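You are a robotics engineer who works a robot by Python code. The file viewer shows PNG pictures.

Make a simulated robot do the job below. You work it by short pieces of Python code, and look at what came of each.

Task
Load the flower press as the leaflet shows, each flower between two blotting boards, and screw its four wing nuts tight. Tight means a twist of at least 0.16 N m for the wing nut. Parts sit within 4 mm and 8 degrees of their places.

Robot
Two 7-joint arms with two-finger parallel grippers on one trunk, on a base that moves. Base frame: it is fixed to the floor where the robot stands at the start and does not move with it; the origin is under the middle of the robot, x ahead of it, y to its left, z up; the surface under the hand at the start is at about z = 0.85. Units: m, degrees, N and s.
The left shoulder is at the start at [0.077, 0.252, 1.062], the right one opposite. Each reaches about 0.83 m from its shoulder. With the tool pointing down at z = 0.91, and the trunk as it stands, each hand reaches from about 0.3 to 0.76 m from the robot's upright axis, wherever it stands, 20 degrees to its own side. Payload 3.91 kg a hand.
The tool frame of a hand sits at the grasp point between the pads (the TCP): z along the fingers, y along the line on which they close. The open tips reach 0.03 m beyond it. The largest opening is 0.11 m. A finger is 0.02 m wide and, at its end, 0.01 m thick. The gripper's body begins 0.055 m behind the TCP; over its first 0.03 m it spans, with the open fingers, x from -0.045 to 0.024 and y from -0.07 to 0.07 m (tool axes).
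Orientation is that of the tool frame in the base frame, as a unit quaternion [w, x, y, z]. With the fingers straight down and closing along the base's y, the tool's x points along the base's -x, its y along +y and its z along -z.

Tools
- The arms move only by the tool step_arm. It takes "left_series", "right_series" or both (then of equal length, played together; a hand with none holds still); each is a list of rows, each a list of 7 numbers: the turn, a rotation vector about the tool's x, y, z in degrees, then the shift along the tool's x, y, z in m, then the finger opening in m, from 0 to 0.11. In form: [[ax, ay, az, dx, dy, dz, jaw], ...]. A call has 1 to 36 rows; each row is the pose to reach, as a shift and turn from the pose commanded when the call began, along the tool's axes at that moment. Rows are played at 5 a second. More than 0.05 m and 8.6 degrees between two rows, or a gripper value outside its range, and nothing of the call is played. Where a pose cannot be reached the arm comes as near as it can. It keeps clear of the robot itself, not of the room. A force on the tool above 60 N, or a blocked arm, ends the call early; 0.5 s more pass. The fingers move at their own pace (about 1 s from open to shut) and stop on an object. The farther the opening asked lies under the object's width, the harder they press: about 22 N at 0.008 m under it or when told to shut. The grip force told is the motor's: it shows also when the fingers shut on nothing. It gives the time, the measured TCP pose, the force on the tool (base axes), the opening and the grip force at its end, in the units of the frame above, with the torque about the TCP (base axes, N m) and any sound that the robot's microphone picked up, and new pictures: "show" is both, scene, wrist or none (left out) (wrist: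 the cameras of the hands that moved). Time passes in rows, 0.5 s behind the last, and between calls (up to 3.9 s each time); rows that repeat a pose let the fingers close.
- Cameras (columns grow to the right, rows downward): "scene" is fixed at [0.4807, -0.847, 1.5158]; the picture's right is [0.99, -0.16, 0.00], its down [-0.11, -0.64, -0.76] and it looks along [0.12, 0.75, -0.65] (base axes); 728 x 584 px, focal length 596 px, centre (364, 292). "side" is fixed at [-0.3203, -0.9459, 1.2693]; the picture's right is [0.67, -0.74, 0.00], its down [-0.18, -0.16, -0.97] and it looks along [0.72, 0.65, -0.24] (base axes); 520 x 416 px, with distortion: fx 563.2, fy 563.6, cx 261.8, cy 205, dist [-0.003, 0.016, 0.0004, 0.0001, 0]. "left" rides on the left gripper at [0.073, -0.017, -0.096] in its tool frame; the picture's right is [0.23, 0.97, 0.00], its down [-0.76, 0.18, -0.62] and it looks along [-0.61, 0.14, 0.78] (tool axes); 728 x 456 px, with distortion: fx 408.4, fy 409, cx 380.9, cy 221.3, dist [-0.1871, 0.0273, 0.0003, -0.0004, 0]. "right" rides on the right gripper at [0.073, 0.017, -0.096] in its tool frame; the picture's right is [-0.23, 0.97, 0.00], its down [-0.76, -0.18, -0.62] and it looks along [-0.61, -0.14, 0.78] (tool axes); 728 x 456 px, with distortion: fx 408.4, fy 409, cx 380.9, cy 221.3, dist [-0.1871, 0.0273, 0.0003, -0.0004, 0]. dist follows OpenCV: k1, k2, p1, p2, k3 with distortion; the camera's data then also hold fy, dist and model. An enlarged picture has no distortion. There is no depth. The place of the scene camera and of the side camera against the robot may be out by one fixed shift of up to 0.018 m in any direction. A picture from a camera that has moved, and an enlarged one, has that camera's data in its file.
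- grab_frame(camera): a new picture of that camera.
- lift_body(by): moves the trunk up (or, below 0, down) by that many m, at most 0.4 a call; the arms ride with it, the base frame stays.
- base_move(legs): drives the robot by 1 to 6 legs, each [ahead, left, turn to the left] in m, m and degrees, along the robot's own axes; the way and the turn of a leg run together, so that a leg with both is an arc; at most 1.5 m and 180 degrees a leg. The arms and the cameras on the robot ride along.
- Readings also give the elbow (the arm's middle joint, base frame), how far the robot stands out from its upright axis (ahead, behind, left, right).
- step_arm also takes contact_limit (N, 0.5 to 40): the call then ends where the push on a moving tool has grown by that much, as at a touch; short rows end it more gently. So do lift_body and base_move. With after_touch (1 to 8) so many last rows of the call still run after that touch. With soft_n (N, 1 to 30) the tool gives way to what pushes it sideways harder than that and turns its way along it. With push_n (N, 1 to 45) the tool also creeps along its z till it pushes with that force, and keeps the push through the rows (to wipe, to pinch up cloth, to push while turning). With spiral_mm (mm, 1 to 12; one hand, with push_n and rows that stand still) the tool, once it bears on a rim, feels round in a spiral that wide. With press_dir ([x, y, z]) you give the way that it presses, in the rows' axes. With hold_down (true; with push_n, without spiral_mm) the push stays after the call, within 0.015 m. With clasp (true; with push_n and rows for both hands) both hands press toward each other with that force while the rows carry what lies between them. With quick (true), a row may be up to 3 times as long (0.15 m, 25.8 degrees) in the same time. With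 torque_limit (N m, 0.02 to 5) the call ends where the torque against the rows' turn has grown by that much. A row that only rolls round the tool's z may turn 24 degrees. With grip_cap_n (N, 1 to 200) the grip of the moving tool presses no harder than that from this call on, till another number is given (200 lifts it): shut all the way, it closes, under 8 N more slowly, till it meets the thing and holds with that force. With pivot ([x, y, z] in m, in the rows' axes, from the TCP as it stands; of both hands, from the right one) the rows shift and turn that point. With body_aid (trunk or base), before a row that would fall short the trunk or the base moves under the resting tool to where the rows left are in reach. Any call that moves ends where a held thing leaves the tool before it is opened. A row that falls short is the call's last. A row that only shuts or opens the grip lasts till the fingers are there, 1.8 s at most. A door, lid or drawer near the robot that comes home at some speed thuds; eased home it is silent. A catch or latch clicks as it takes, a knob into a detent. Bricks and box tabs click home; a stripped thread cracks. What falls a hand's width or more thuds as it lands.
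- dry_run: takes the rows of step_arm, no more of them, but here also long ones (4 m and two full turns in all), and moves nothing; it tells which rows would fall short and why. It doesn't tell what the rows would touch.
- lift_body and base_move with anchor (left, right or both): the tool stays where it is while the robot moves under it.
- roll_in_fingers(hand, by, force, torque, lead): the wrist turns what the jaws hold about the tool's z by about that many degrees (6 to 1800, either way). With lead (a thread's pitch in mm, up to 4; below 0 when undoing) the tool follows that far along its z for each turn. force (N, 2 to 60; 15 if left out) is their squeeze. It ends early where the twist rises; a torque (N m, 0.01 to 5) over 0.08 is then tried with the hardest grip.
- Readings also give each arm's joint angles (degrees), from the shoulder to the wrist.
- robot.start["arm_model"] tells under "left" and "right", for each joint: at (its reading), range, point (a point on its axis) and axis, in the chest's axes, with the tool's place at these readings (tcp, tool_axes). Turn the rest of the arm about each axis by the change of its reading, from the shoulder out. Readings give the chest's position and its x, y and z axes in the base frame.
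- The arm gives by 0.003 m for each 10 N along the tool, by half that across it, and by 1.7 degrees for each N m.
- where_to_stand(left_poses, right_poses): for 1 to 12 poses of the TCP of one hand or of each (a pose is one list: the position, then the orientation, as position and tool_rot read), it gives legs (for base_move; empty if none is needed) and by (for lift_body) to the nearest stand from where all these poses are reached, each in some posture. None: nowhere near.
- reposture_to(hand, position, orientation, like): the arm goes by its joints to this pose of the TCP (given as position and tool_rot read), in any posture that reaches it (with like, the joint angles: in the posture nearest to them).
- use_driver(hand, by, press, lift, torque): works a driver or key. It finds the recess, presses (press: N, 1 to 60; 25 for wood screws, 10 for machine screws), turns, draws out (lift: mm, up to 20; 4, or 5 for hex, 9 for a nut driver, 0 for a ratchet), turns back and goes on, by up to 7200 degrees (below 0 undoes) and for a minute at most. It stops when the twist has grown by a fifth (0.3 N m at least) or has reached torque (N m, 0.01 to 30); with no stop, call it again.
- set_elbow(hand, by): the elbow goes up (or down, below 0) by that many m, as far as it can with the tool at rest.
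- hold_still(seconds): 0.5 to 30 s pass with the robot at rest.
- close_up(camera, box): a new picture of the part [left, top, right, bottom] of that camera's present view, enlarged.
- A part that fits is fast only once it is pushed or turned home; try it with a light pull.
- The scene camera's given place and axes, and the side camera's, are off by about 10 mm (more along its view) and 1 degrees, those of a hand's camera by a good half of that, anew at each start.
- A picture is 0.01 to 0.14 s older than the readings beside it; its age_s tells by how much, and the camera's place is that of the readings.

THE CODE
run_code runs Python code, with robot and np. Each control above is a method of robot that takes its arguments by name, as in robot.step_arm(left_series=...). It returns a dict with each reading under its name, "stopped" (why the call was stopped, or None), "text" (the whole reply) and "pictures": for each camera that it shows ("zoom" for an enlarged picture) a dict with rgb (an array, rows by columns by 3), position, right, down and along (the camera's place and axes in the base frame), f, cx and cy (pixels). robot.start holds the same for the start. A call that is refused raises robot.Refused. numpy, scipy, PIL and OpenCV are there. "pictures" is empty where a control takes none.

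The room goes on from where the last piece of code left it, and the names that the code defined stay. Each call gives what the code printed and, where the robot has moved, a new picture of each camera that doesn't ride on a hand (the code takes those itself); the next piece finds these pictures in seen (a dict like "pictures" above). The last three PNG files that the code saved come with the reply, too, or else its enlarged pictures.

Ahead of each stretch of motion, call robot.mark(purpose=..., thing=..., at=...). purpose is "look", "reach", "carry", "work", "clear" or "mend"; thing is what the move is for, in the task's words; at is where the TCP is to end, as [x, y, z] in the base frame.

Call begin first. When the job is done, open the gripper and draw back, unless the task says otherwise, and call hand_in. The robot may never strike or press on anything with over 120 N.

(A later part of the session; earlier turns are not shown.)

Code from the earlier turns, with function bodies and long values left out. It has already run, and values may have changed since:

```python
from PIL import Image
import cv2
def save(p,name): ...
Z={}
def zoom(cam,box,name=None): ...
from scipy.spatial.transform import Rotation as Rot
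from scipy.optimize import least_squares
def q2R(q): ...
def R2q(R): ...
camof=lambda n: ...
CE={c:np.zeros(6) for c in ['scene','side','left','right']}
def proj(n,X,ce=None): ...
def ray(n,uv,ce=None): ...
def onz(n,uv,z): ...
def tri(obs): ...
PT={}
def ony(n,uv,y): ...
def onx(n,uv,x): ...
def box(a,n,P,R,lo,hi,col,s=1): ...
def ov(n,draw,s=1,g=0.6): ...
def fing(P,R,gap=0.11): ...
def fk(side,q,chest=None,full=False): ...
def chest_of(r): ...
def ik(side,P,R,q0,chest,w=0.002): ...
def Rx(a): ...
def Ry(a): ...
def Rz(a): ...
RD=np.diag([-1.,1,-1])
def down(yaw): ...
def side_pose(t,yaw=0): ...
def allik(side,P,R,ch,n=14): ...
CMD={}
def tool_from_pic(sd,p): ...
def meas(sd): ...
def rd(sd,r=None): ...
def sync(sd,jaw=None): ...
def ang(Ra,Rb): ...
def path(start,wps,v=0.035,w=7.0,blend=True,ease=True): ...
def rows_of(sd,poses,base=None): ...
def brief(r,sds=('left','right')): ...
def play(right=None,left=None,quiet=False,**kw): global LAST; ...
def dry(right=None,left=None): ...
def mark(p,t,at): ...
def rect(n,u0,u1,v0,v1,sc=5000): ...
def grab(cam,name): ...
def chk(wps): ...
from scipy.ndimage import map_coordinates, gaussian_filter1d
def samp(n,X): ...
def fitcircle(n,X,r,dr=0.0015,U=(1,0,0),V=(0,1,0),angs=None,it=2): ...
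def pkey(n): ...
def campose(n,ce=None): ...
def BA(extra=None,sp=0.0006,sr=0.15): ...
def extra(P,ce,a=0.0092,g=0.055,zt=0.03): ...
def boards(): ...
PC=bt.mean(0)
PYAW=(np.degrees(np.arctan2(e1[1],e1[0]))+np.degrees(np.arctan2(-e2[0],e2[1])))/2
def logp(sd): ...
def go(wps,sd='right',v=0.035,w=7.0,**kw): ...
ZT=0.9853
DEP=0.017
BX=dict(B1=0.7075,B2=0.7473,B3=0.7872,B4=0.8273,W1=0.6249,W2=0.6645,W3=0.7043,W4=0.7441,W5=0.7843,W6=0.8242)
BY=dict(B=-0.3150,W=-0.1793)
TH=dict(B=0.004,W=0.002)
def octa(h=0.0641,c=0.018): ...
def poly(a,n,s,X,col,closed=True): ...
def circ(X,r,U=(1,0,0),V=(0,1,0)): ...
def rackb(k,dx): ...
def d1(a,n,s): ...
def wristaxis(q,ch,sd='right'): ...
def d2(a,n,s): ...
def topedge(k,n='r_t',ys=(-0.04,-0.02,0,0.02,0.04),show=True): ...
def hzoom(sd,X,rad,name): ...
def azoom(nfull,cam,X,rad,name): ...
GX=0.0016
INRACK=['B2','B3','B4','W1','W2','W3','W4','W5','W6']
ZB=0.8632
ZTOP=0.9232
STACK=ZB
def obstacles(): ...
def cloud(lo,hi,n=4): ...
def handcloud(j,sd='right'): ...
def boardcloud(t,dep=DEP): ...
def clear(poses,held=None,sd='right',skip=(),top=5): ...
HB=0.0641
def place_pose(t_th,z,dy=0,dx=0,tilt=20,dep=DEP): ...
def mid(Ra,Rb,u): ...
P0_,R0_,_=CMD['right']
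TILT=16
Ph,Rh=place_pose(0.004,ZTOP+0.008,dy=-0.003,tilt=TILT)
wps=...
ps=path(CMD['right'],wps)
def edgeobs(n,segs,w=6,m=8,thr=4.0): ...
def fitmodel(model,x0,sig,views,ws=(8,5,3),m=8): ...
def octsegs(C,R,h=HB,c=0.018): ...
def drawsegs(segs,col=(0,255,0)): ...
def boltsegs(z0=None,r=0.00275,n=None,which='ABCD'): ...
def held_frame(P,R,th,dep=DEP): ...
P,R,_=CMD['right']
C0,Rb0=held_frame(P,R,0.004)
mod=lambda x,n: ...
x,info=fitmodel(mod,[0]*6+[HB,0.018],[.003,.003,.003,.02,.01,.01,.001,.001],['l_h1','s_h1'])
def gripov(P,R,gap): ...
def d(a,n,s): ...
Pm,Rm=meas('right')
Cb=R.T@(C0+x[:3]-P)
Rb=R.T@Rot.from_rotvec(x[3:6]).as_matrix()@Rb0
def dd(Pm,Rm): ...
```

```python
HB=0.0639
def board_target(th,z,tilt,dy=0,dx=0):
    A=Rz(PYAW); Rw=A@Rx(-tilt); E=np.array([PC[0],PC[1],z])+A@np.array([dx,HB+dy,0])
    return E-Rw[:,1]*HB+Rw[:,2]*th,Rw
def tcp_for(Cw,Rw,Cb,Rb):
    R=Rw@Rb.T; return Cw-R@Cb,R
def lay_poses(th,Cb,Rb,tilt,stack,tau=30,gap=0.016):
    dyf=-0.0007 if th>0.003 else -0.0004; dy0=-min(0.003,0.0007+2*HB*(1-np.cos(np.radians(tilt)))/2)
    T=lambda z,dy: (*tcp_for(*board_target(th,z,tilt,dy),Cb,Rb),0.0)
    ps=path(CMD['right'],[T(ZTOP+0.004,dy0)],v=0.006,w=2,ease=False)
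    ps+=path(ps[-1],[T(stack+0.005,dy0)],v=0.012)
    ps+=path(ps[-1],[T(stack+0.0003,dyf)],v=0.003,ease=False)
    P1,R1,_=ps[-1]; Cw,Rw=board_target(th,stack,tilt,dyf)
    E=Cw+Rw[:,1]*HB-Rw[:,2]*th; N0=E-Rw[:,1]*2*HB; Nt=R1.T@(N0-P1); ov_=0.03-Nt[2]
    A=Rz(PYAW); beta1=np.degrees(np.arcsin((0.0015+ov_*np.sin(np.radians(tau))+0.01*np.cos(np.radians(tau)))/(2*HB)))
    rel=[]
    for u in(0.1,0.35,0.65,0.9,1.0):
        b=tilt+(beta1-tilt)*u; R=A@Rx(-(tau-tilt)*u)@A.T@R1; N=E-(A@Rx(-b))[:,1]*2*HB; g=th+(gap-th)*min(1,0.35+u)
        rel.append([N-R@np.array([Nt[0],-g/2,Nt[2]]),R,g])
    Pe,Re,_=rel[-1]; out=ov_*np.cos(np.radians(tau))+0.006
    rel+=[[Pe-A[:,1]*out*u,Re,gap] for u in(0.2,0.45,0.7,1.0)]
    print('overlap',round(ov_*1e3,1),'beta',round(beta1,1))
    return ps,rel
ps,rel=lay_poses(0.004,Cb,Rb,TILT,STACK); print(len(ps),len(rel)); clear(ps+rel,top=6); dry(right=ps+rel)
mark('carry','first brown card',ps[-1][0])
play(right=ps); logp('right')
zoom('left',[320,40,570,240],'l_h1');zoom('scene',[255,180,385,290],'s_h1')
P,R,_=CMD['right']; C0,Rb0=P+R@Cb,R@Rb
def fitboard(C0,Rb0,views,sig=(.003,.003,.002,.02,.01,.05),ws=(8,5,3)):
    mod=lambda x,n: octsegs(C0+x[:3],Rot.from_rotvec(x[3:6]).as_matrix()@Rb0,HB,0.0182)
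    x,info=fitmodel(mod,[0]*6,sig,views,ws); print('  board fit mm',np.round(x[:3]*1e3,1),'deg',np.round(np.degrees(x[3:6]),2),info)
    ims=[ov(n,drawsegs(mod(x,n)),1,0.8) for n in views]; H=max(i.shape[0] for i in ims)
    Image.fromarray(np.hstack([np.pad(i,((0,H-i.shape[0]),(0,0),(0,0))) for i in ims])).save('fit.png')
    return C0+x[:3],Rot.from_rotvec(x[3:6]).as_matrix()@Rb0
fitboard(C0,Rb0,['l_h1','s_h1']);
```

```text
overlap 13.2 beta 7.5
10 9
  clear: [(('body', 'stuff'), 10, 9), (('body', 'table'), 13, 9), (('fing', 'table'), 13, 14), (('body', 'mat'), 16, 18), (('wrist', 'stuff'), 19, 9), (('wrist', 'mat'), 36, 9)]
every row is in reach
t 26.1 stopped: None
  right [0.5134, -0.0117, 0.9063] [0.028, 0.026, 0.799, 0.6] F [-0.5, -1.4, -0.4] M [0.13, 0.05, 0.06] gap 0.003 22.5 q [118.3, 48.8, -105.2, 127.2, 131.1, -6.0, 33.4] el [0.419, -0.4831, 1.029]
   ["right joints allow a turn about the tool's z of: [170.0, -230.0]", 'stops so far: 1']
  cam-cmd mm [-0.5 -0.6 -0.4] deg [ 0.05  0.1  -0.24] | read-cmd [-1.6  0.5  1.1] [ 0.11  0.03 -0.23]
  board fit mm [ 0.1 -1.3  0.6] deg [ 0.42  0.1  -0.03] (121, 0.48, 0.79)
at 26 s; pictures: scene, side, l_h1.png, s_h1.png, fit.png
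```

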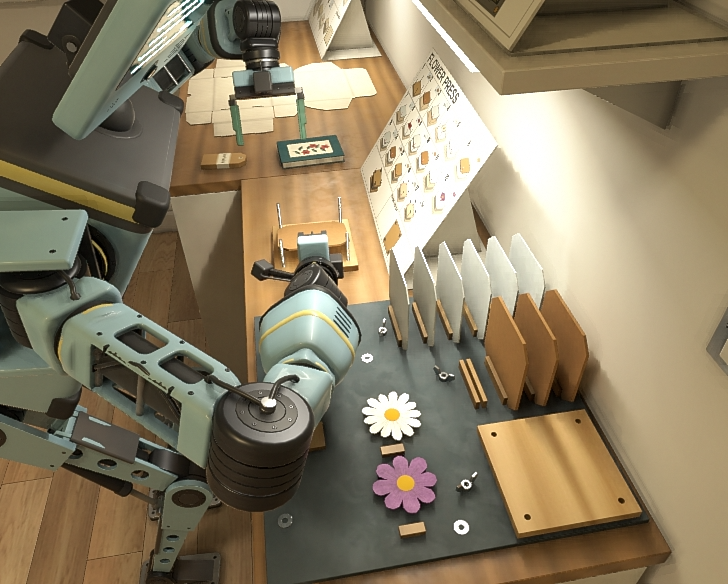

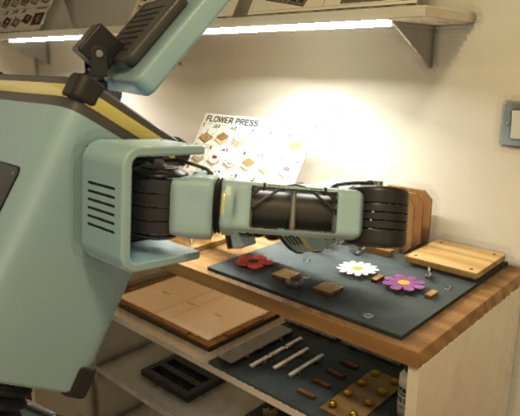

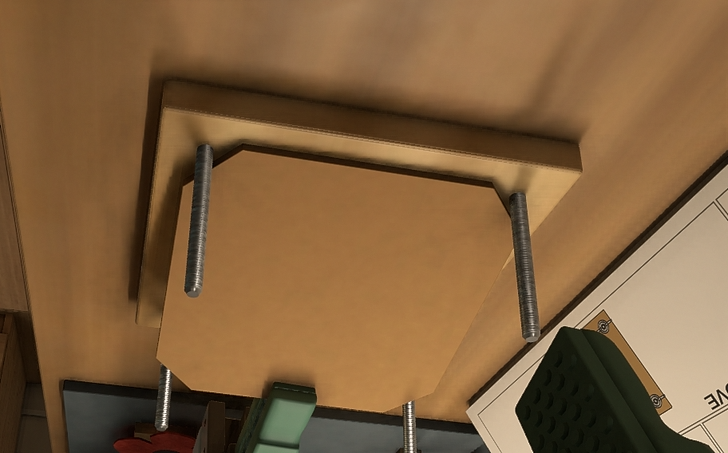

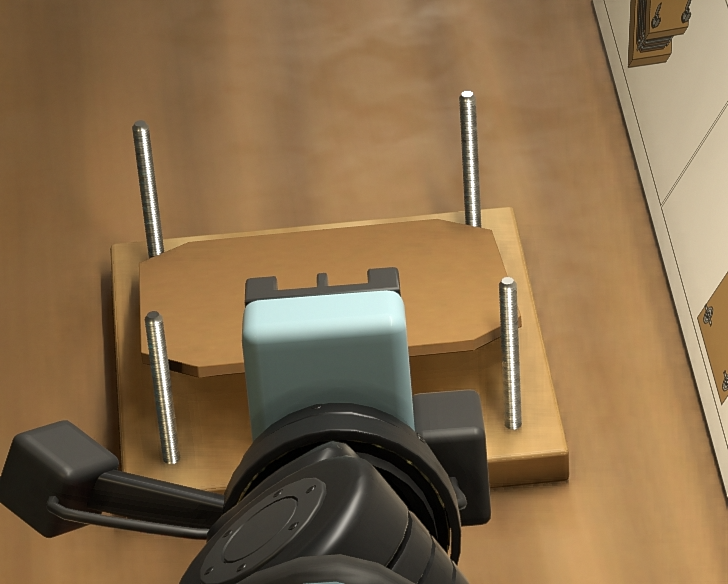

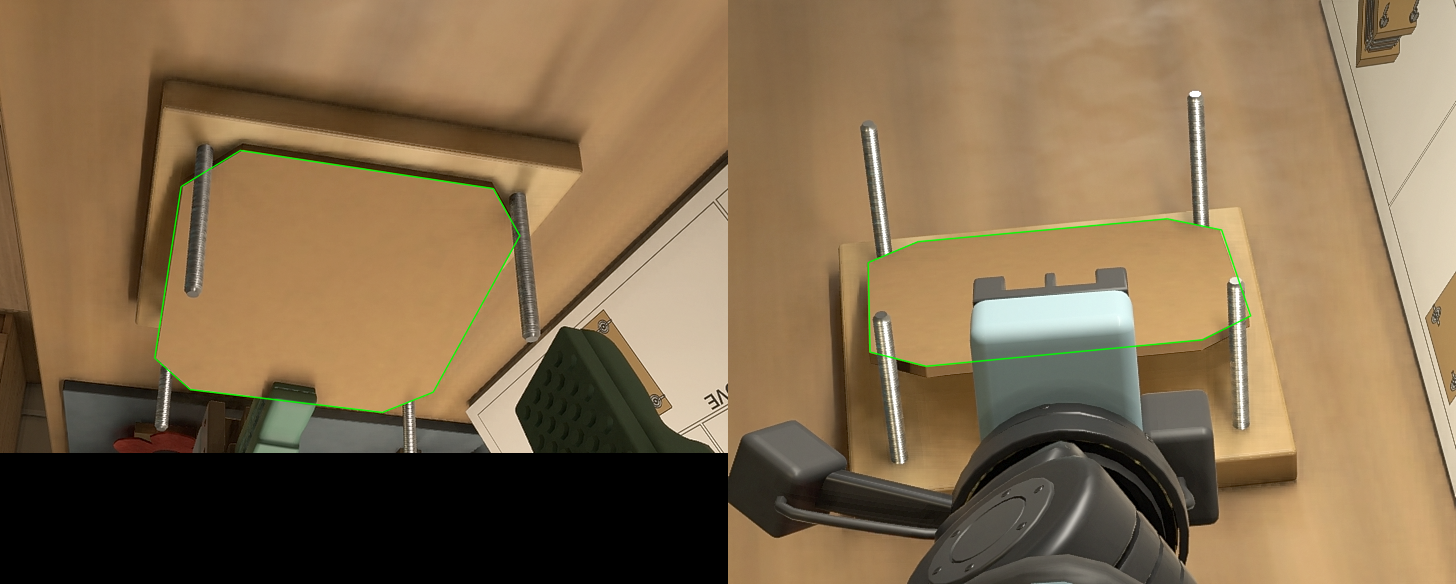

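```python
def pkey(n):
    k=(n[0],)+tuple(np.round(Z[n]['position'],4).tolist())
    for o in CE:
        if isinstance(o,tuple) and o[0]==k[0] and np.abs(np.array(o[1:])-k[1:]).max()<0.00035: return o
    return k
for n in Z:
    Z[n].pop('_R',None)
print(Z['l_h1']['position'],Z['l_h1']['along'],Z['l_b2']['along'])
C1,R1=fitboard(C0,Rb0,['l_h1','s_h1']); print(C1+R1[:,1]*HB-R1[:,2]*0.004-[PC[0],PC[1],ZB])
def d(a,n,s): drawsegs(boltsegs(n=n),(255,0,0))(a,n,s); drawsegs(octsegs(C1,R1))(a,n,s)
Image.fromarray(ov('l_h1',d,2,0.8)).save('o1.png')
```

```text
[0.4525 0.3545 1.0703] [ 0.0932 -0.9124 -0.3985] [ 0.0932 -0.9125 -0.3985]
  board fit mm [-0.3 -0.2 -0.2] deg [ 0.52  0.09 -0.02] (122, 0.27, 0.92)
[0.0009 0.0632 0.0006]
at 26 s; pictures: fit.png, o1.png
```

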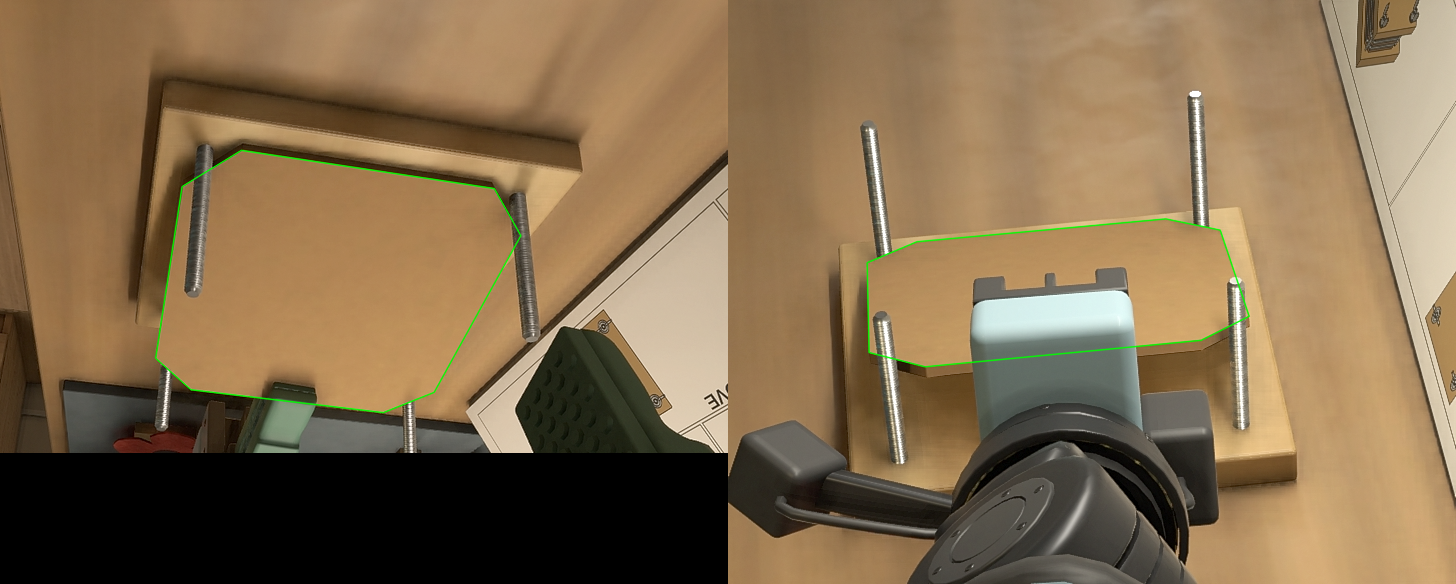

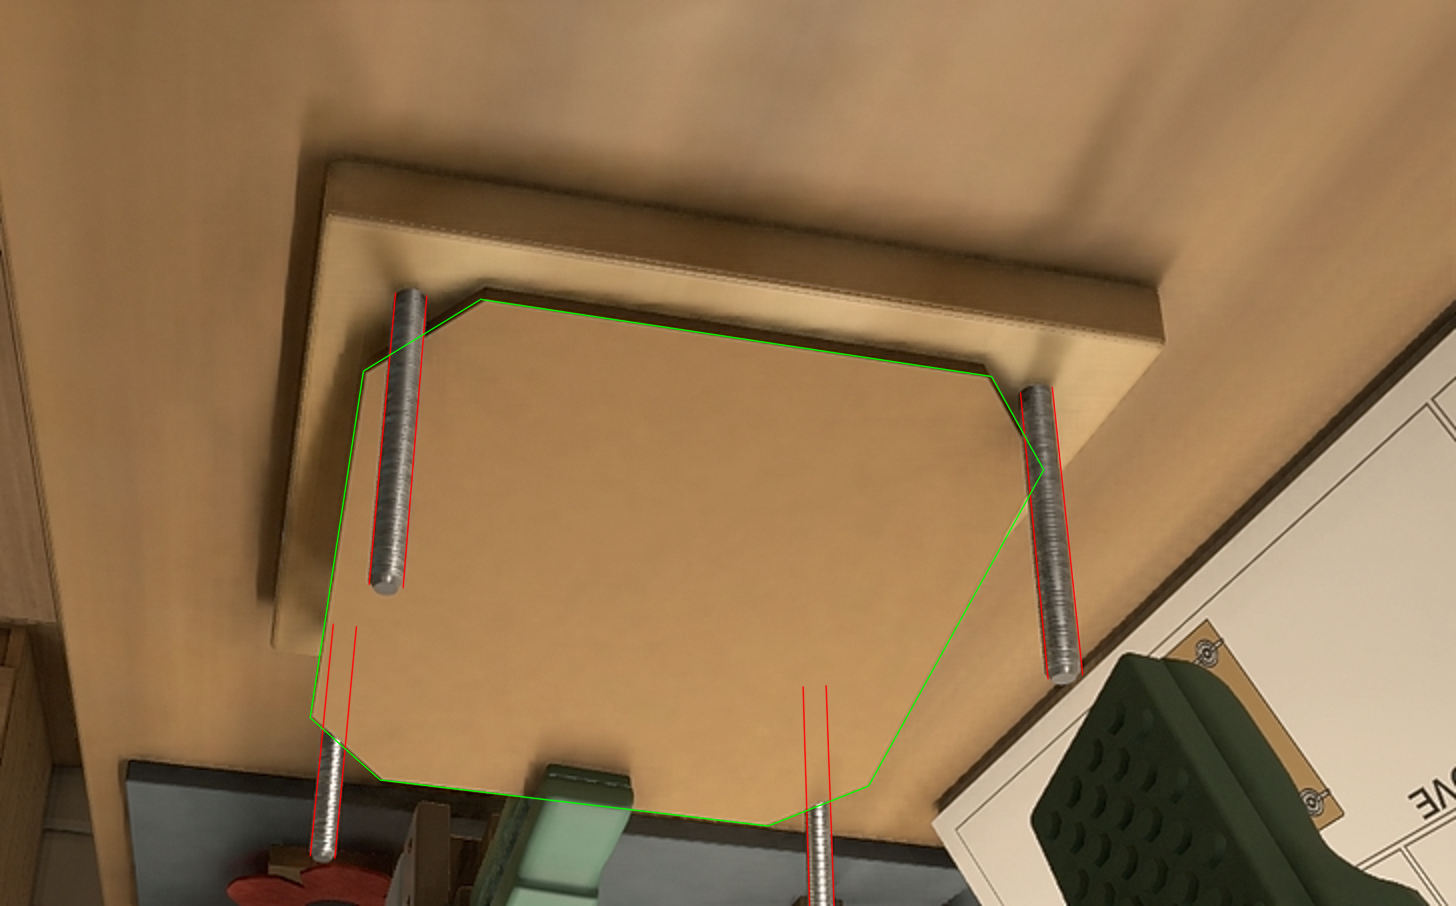

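```python
mark('clear','first brown card',rel[-1][0])
play(right=rel); logp('right')
zoom('left',[320,40,570,240],'l_h1');zoom('scene',[255,180,385,290],'s_h1')
C1,R1=fitboard(np.array([PC[0],PC[1],ZB+0.004]),Rz(PYAW),['l_h1','s_h1'],sig=(.003,.003,.002,.03,.01,.05))
```

```text
t 28.2 stopped: None
  right [0.5143, -0.0279, 0.8948] [0.027, 0.023, 0.868, 0.495] F [0.2, 0.0, 0.6] M [0.04, 0.0, -0.03] gap 0.016 0.1 q [143.3, 42.0, -127.7, 128.7, 131.5, -4.1, 43.3] el [0.4315, -0.4581, 1.1374]
   ["right joints allow a turn about the tool's z of: [160.0, -240.0]", 'stops so far: 1']
  cam-cmd mm [-0.5 -1.5 -0.1] deg [-0.25  0.2   0.02] | read-cmd [-0.4  0.6 -0.5] [-0.3   0.16 -0.04]
  board fit mm [-0.5  0.1  0.5] deg [ 0.2  -0.02 -0.35] (116, 0.29, 0.87)
at 28 s; pictures: scene, side, l_h1.png, s_h1.png, fit.png
```

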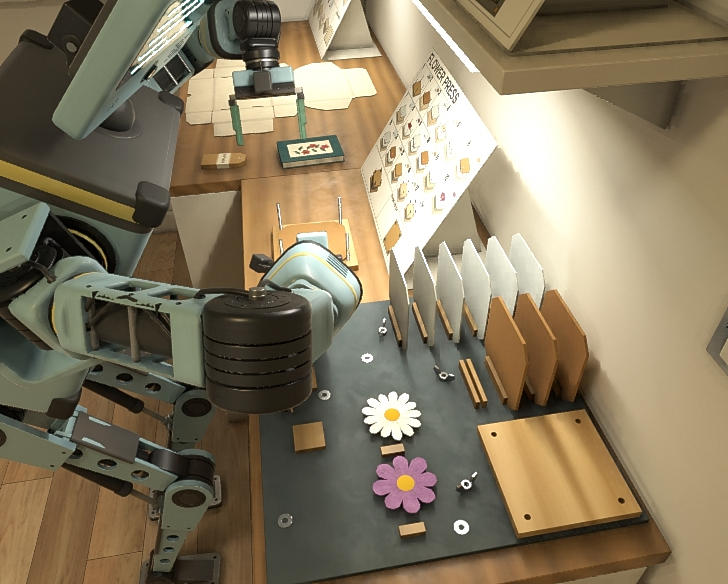

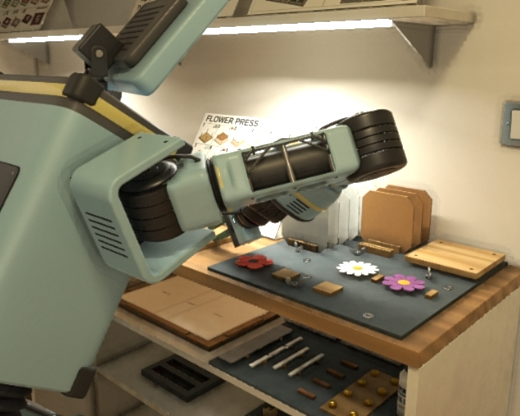

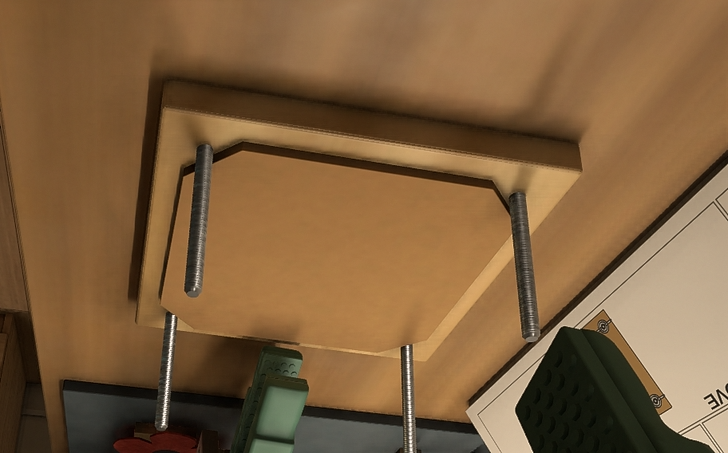

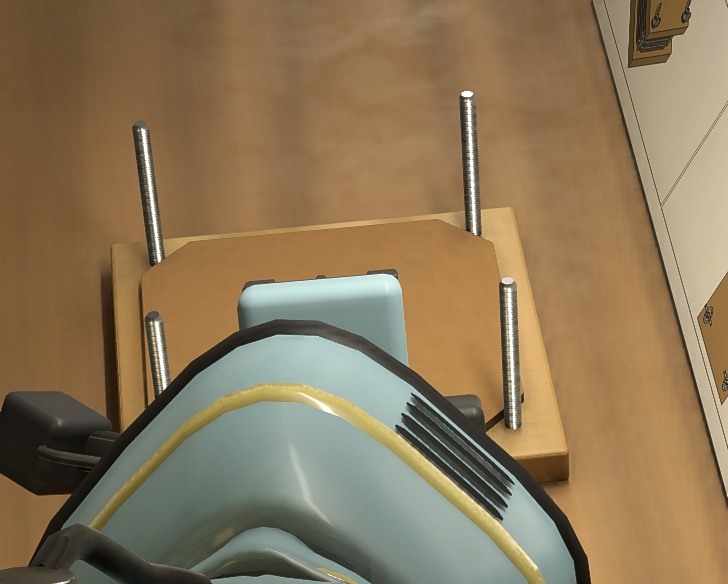

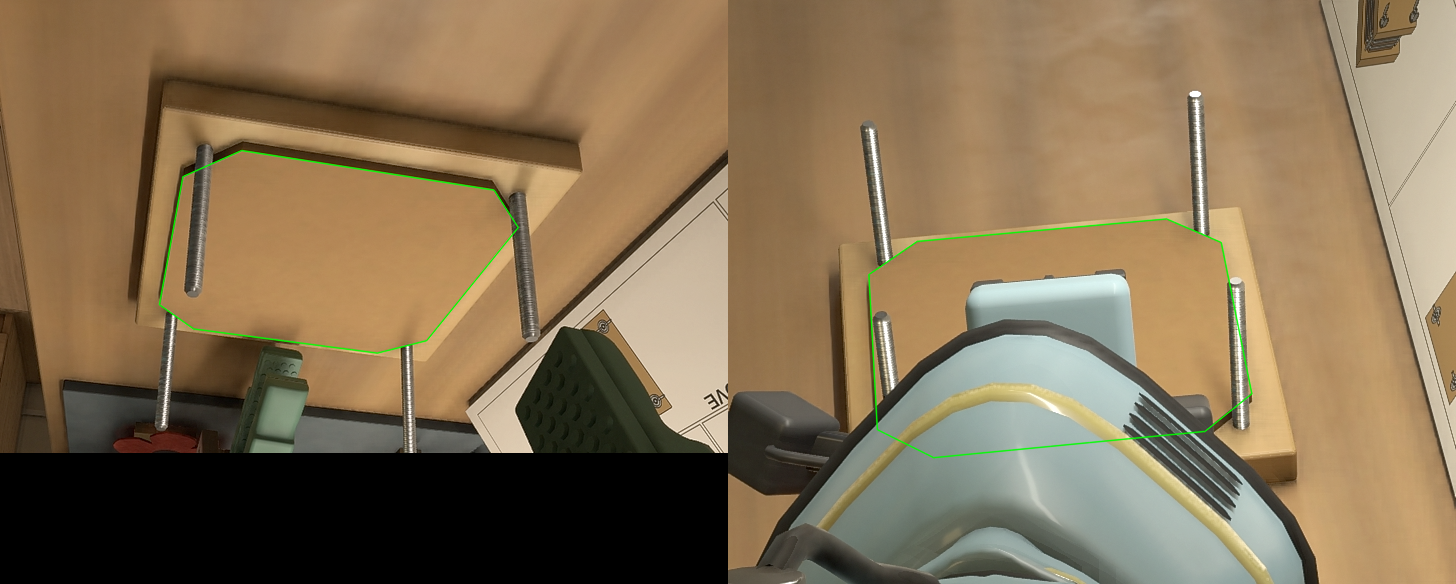

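```python
from scipy.interpolate import PchipInterpolator
STACK=ZB+0.004
def ori(psi,phi): return Rz(psi)@Rx(phi)@RD
def spath(keys,Rend=None,sd='right',v=0.04,w=7.5,start=None):
    """keys: (P,yaw,pitch,jaw); the first is the present pose's nominal value. The tool's x stays level."""
    st=start or CMD[sd]
    K=np.array([[*k[0],k[1],k[2],k[3]] for k in keys],float); K[0,:3]=st[0]; K[0,5]=st[2]
    d=[max(np.linalg.norm(K[i+1,:3]-K[i,:3])/v,ang(ori(*K[i,3:5]),ori(*K[i+1,3:5]))/w,0.3) for i in range(len(K)-1)]
    s=np.concatenate([[0],np.cumsum(d)]); f=PchipInterpolator(s,K); xs=np.linspace(0,s[-1],int(s[-1]*3)+2)[1:]
    d0=Rot.from_matrix(ori(*K[0,3:5]).T@st[1]).as_rotvec(); d1=Rot.from_matrix(ori(*K[-1,3:5]).T@Rend).as_rotvec() if Rend is not None else np.zeros(3)
    wps=[]
    for x_ in xs:
        k=f(x_); u=x_/s[-1]; wps.append((k[:3],ori(*k[3:5])@Rot.from_rotvec(d0*(1-u)+d1*u).as_matrix(),k[5]))
    return path(st,wps,v=v,w=w,blend=False)
def to_rack(k,start=None):
    st=start or CMD['right']; G=np.array([BX[k]+GX*0.6,BY[k[0]],ZT+0.03-DEP+0.028]); P=st[0]
    ym=-0.10 if k[0]=='W' else -0.16
    keys=[(P,PYAW,60,0),(P+[0,-0.015,0.05],5,50,0.02),((0.53 if k=='W1' else 0.55,ym,1.025),45,22,0.024)]
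    if G[0]>0.70: keys.append(((G[0]-0.07,G[1]+(0.0 if k[0]=='W' else 0.02),1.032),85,3,0.024))
    keys.append((G,90,0,0.024))
    return spath(keys,start=st),G
ps,G=to_rack('W1'); print(len(ps)); clear(ps,top=6); dry(right=ps)
mark('reach','first blotting board',G-[0,0,0.028])
play(right=ps); logp('right')
def look_top(k):
    hzoom('right',[[BX[k],BY[k[0]]-0.045,ZT],[BX[k],BY[k[0]]+0.045,ZT]],0.005,'r_t')
    e=topedge(k); P,R=meas('right'); dxt=BX[k]+np.median(e)-(P[0]+R[0,2]*(P[2]-ZT)); print('  edge',np.round(e*1e3,1),'board minus tool axis',round(dxt*1e3,1)); return dxt
dxt=look_top('W1')
```

```text
16
  clear: [(('fing', 'W1'), 10, 13), (('fing', 'W2'), 18, 15), (('fing', 'table'), 31, 0), (('body', 'stuff'), 33, 0), (('body', 'mat'), 38, 0), (('body', 'table'), 44, 0)]
every row is in reach
t 31.9 stopped: None
  right [0.6254, -0.1798, 1.0256] [0.0, -0.706, 0.708, 0.002] F [-0.4, -0.2, -0.7] M [-0.02, -0.02, -0.01] gap 0.0237 0.0 q [148.1, 36.3, -98.7, 95.0, 111.3, -94.8, -31.7] el [0.4392, -0.4259, 1.1788]
   ["right joints allow a turn about the tool's z of: [210.0, -140.0]", 'stops so far: 1']
  cam-cmd mm [ 0.  -0.5 -0.9] deg [ 0.18  0.1  -0.19] | read-cmd [-0.5 -0.5 -0.7] [ 0.16  0.16 -0.16]
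  edge [3.  2.9 2.8 2.7 2.6] board minus tool axis 1.9
at 32 s; pictures: scene, side, r_t.png
```

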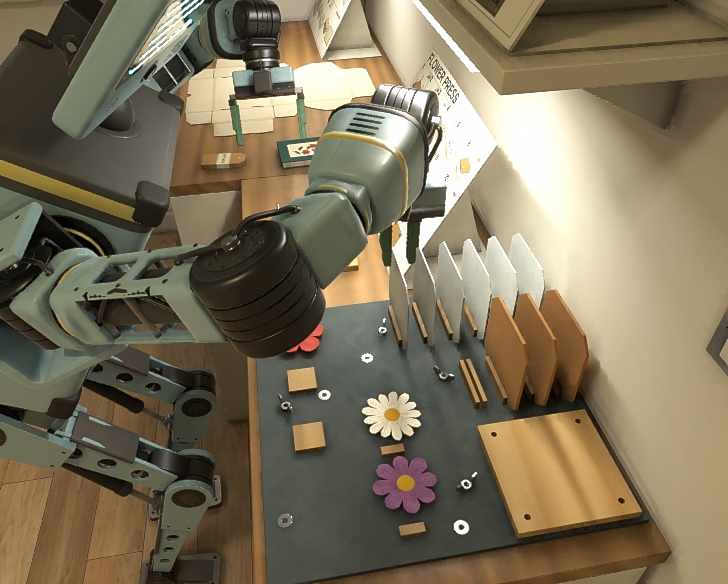

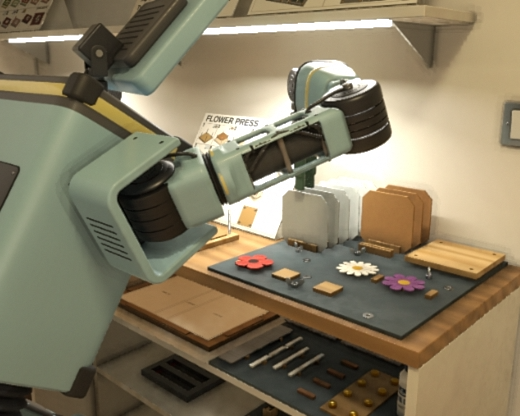

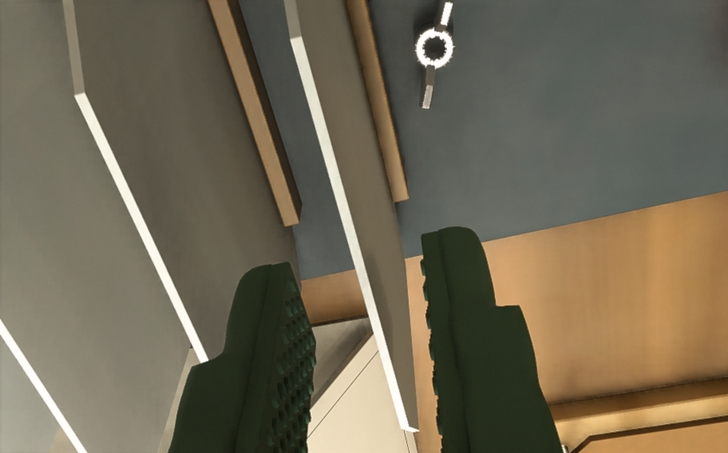

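```python
DEP=0.018
def pick(k,dxt,name):
    P=CMD['right'][0]; G=np.array([P[0]+dxt,BY[k[0]],ZT+0.03-DEP]); R=down(90.3)
    mark('reach',name,G)
    ps=path(CMD['right'],[(G,R,0.016)],v=0.015)+[[G,R,0.0]]*2
    r=play(right=ps); INRACK.remove(k); return G
def carry_poses(k,tilt,dep=0.015):
    th=TH[k[0]]; G=CMD['right'][0].copy(); R=CMD['right'][1]
    Ph,Rh=place_pose(th,ZTOP+0.008,dy=-0.003,tilt=tilt,dep=dep)
    up=path(CMD['right'],[(G+[0,0,0.024],R,0)],v=0.012,ease=False)
    U=up[-1][0]
    if k[0]=='W':
        keys=[(U,90,0,0)]
        if U[0]>0.70: keys.append(((U[0]-0.04,U[1],U[2]+0.008),90,0,0))
        xm=min(U[0]-0.06,0.59)
        keys+=[((xm,-0.19,1.04),62,3,0),((0.53,-0.185,1.045),22,28,0),((0.516,-0.11,1.015),2,60,0),(Ph,PYAW,90-tilt,0)]
    else:
        keys=[(U,90,0,0),((U[0]-0.05,U[1]-0.008,U[2]+0.008),90,0,0),((0.59,-0.32,1.04),75,2,0),((0.53,-0.25,1.045),25,30,0),((0.516,-0.125,1.02),2,62,0),(Ph,PYAW,90-tilt,0)]
    return up+spath(keys,start=up[-1]),Ph
def hover_fit(th,dep=0.015):
    zoom('scene',[255,150,385,285],'s_h1'); zoom('left',[320,60,570,290],'l_h1')
    P,R,_=CMD['right']; C0,Rb0=held_frame(P,R,th,dep); C1,R1=fitboard(C0,Rb0,['l_h1','s_h1'],ws=(12,7,4,3))
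    return R.T@(C1-P),R.T@R1
G=pick('W1',dxt,'first blotting board')
ps,Ph=carry_poses('W1',15); print(len(ps)); clear(ps[2:],boardcloud(0.002,0.014),top=6); r=dry(right=ps)
if 'every row' in r['text']:
    mark('carry','first blotting board',Ph); play(right=ps); logp('right'); Cb,Rb=hover_fit(0.002); print(Cb)
```

```text
t 33.5 stopped: None
  right [0.6273, -0.1792, 0.9961] [-0.001, 0.709, -0.706, -0.002] F [0.6, 0.2, -0.3] M [0.02, -0.02, -0.01] gap 0.001 21.6 q [145.3, 36.9, -100.1, 97.1, 108.7, -91.6, -31.5] el [0.4422, -0.429, 1.1684]
   ["right joints allow a turn about the tool's z of: [210.0, -140.0]", 'stops so far: 1']
21
  clear: [(('held', 'stuff'), 7, 0), (('held', 'railsW'), 7, 0), (('held', 'boltD'), 11, 18), (('held', 'boltC'), 11, 18), (('held', 'boltA'), 23, 14), (('held', 'mat'), 24, 0)]
every row is in reach
t 38.2 stopped: None
  right [0.5141, -0.0151, 0.9687] [0.005, 0.009, 0.793, 0.609] F [0.0, -0.1, 0.2] M [-0.04, 0.0, -0.01] gap 0.001 22.0 q [121.2, 50.4, -97.1, 127.7, 133.6, -14.2, 39.0] el [0.4164, -0.4873, 1.051]
   ["right joints allow a turn about the tool's z of: [160.0, -230.0]", 'stops so far: 1']
  cam-cmd mm [-0.8 -1.4  0.3] deg [-0.01  0.16 -0.25] | read-cmd [-1.6 -1.2 -0.4] [ 0.05  0.17 -0.09]
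  board fit mm [-1.7 -4.4  0.7] deg [ 0.49  0.18 -0.02] (123, 0.19, 0.88)
[0.0016 0.0005 0.0744]
at 38 s; pictures: scene, side, s_h1.png, l_h1.png, fit.png
```

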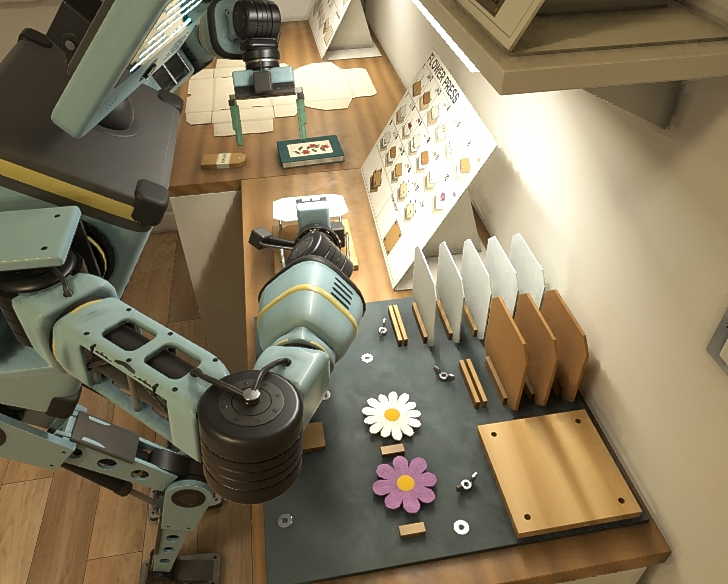

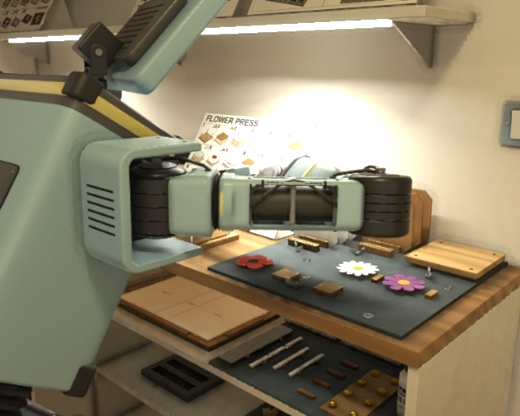

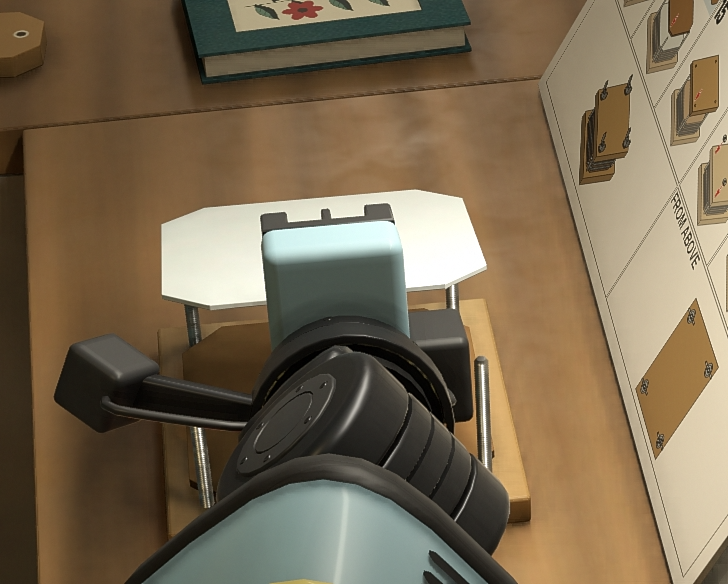

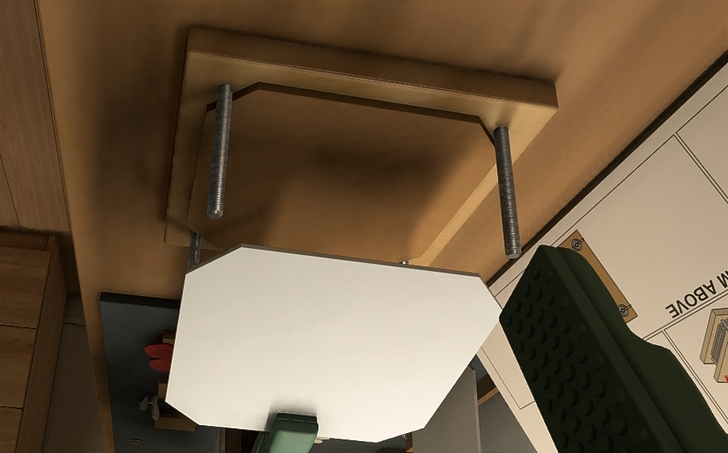

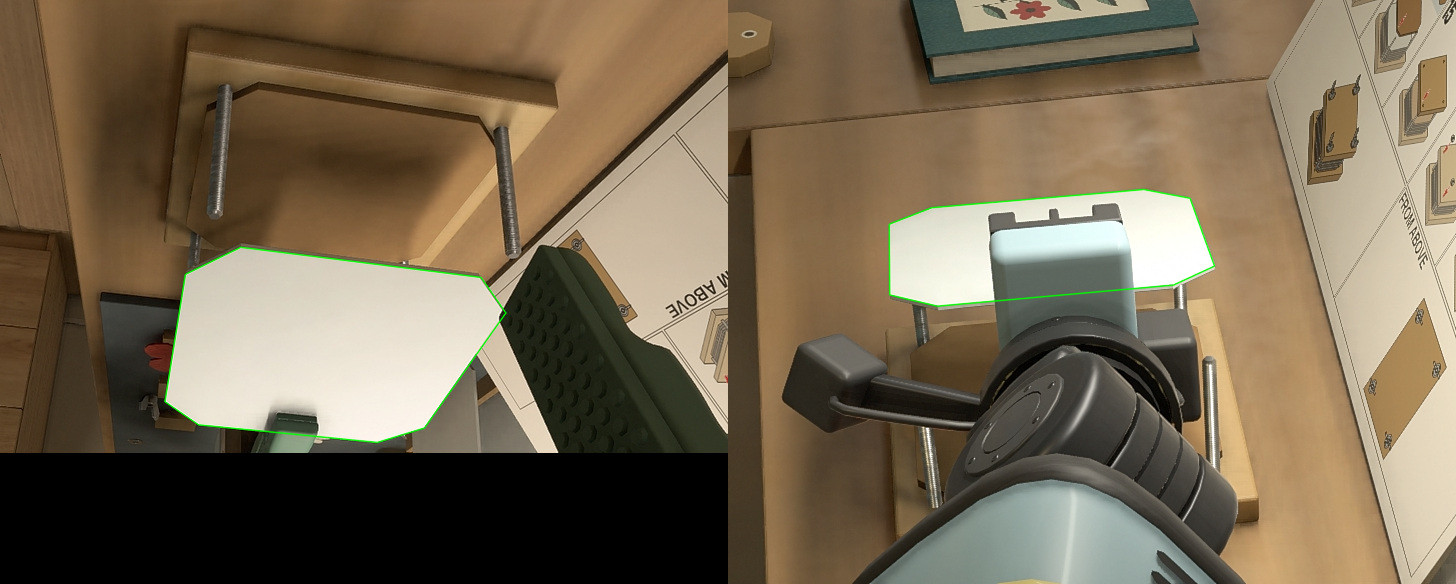

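```python
def lay(th,Cb,Rb,tilt,name):
    ps,rel=lay_poses(th,Cb,Rb,tilt,STACK+0.0004); clear(ps+rel,top=3)
    mark('carry',name,ps[-1][0]); play(right=ps+rel); logp('right')
    zoom('left',[320,40,570,240],'l_h1');zoom('scene',[255,180,385,290],'s_h1')
    return fitboard(np.array([PC[0],PC[1],STACK+th]),Rz(PYAW),['l_h1','s_h1'],sig=(.003,.003,.002,.03,.01,.05))
C1,R1=lay(0.002,Cb,Rb,15,'first blotting board')
# flowers seen from above
def topview(n,X,half=0.045,sc=6000):
    g=np.arange(-half,half,1/sc); Xg=np.array(X)+np.stack(np.broadcast_arrays(g[None,:],-g[:,None],0),-1)
    return samp(n,Xg).clip(0,255).astype(np.uint8)
Image.fromarray(np.hstack([topview('s_daisyz',PT['daisy']),topview('s_redz',PT['red']),topview('s_purz',PT['purple'])])).save('o1.png')
```

```text
overlap 19.4 beta 8.9
  clear: [(('body', 'table'), 13, 9), (('body', 'stuff'), 15, 7), (('body', 'mat'), 16, 9)]
t 42.4 stopped: None
  right [0.5159, -0.0282, 0.9007] [0.006, 0.008, 0.869, 0.495] F [-0.2, -0.2, -0.5] M [0.0, 0.01, 0.01] gap 0.0156 0.1 q [136.6, 44.9, -118.9, 126.5, 125.7, -12.6, 47.1] el [0.431, -0.4697, 1.1107]
   ["right joints allow a turn about the tool's z of: [160.0, -240.0]", 'stops so far: 1']
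  cam-cmd mm [0.3 0.7 0.6] deg [-0.1   0.03 -0.18] | read-cmd [-1.1 -0.5  1. ] [-0.17  0.04 -0.14]
  board fit mm [0.2 0.7 0.9] deg [ 0.14 -0.41 -0.11] (115, 0.26, 0.9)
at 43 s; pictures: scene, side, s_h1.png, fit.png, o1.png
```

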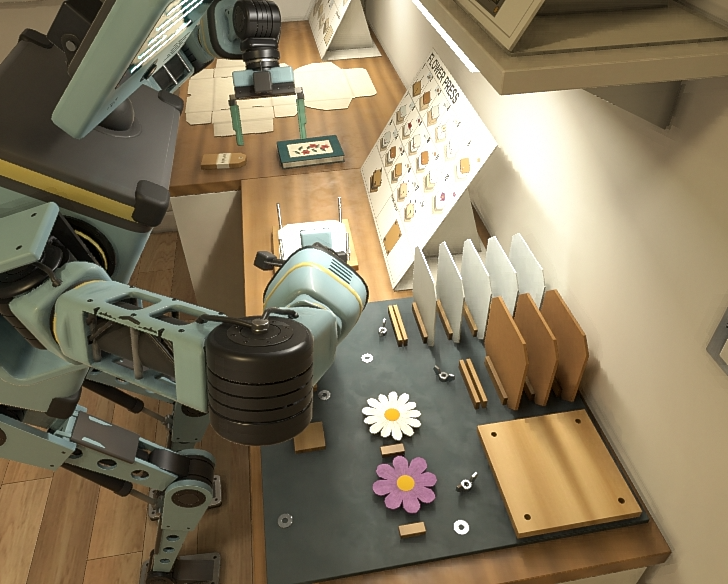

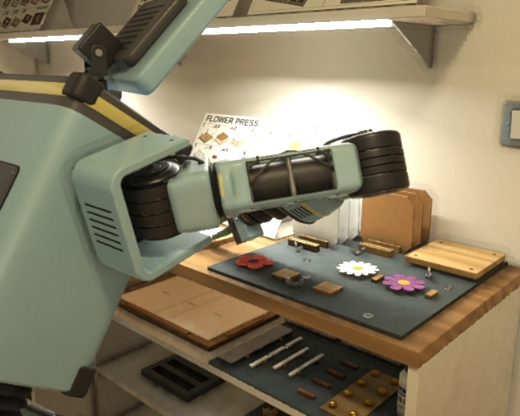

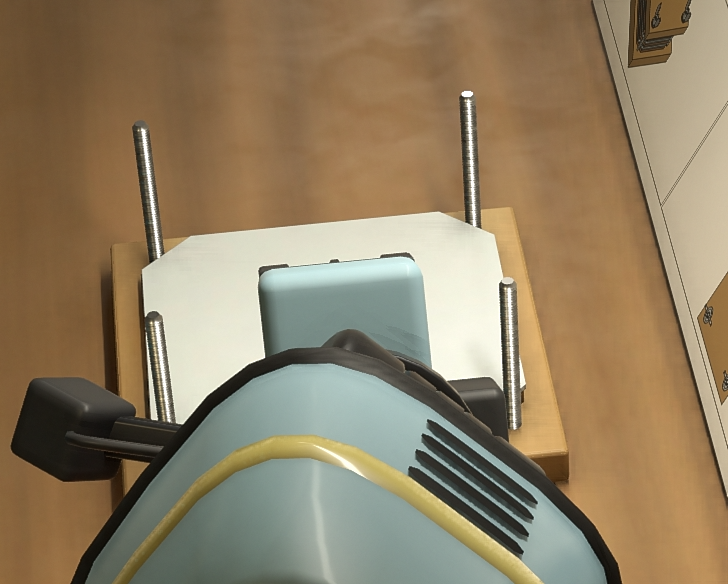

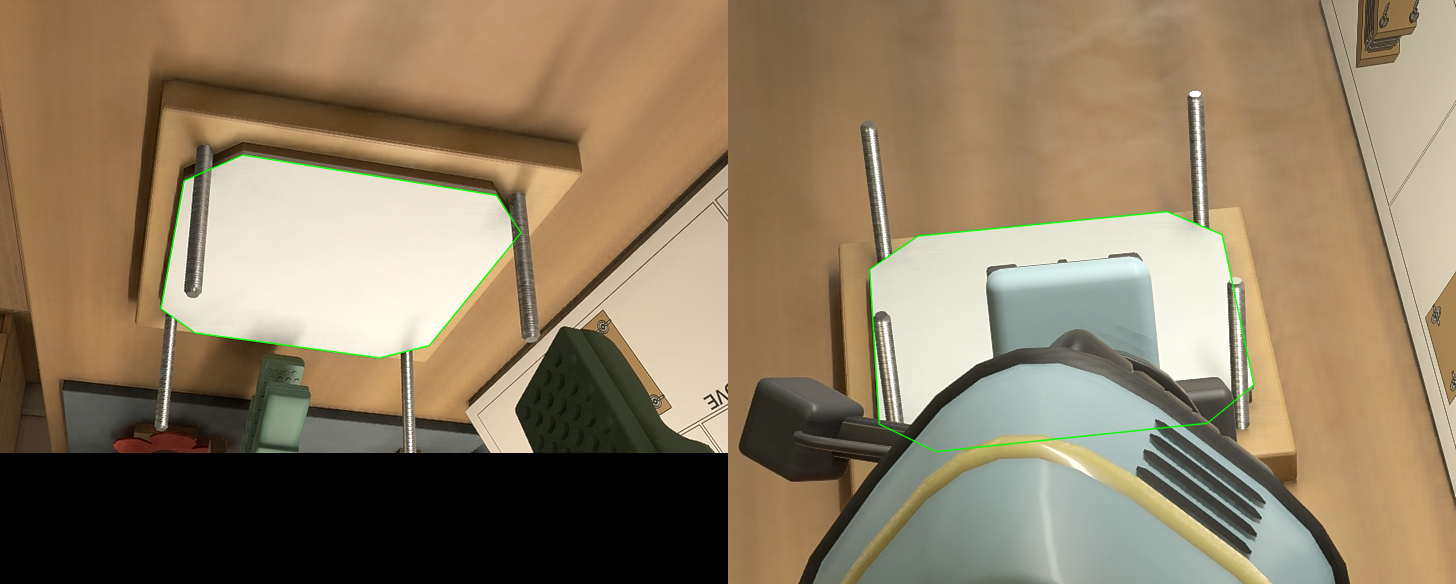

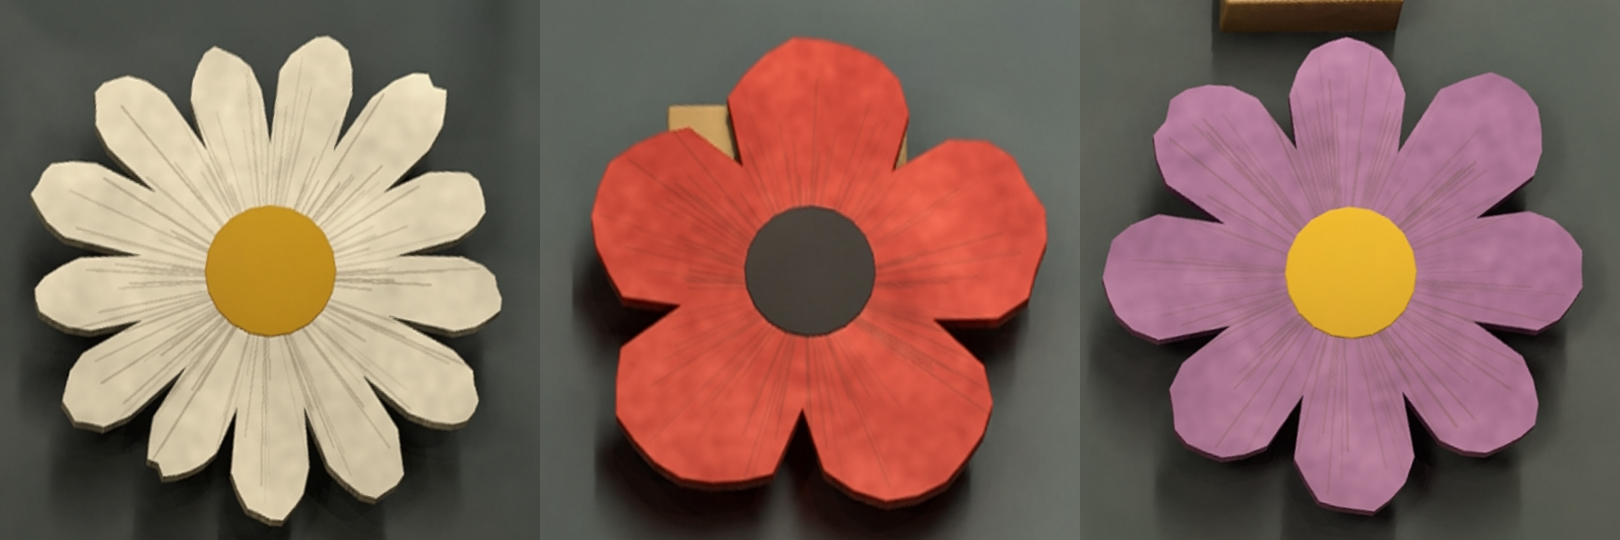

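```python
STACK=ZB+0.006
F=PT['daisy']; Gf=np.array([F[0]+0.001,F[1],0.863+0.03]); H=Gf+[0,0,0.022]
P=CMD['right'][0]
ps=spath([(P,PYAW,60,0),(P+[0,-0.03,0.04],5,48,0.03),((0.535,-0.21,0.965),50,18,0.07),(H+[-0.005,0.02,0.015],86,2,0.096),(H,90,0,0.096)]); print(len(ps)); clear(ps,top=5); r=dry(right=ps)
mark('reach','daisy',Gf); play(right=ps); logp('right')
hzoom('right',F,0.055,'r_t'); X,r_,e=fitcircle('r_t',F,0.0108); Pm,Rm=meas('right'); print(X,r_,'in tool',Rm.T@(X-Pm))
azoom('scene','scene',F+[0,0,0.01],0.07,'s_t')
Image.fromarray(np.hstack([ov('r_t',fing(Pm,Rm,0.096)),ov('s_t',fing(*CMD['right'][:2],0.096))[60:513]])).save('o1.png')
# leaflet flowers, unskewed with the base's edges
im=np.array(Image.open('b.png')); outs=[]
for c in [(978,160),(426,417),(1522,397)]:
    g=np.arange(-0.36,0.36,0.002); a_,b_=np.meshgrid(g,-g); outs.append(cv2.remap(im,(c[0]+142*a_+98*b_).astype(np.float32),(c[1]+50*a_-73*b_).astype(np.float32),cv2.INTER_CUBIC))
Image.fromarray(np.hstack(outs)).save('o2.png')
```

```text
16
  clear: [(('fing', 'stuff'), 11, 15), (('fing', 'mat'), 28, 15), (('fing', 'table'), 30, 0), (('body', 'stuff'), 31, 0), (('body', 'mat'), 39, 0)]
every row is in reach
t 46.3 stopped: None
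  right [0.5822, -0.3519, 0.9158] [0.001, 0.708, -0.707, 0.0] F [-0.1, -0.1, 0.4] M [-0.03, -0.02, 0.03] gap 0.0985 0.1 q [146.7, 64.6, -111.8, 110.2, 99.6, -86.9, -46.6] el [0.3417, -0.5413, 1.119]
   ["right joints allow a turn about the tool's z of: [220.0, -120.0]", 'stops so far: 1']
  cam-cmd mm [-1.6 -1.7  0.5] deg [-0.06  0.08  0.02] | read-cmd [-1.8 -1.7  0.8] [-0.08  0.08  0.08]
[ 0.584  -0.3507  0.8675] 0.010924052206498183 in tool [-0.0013 -0.0016  0.048 ]
at 46 s; pictures: scene, side, s_t.png, o1.png, o2.png
```

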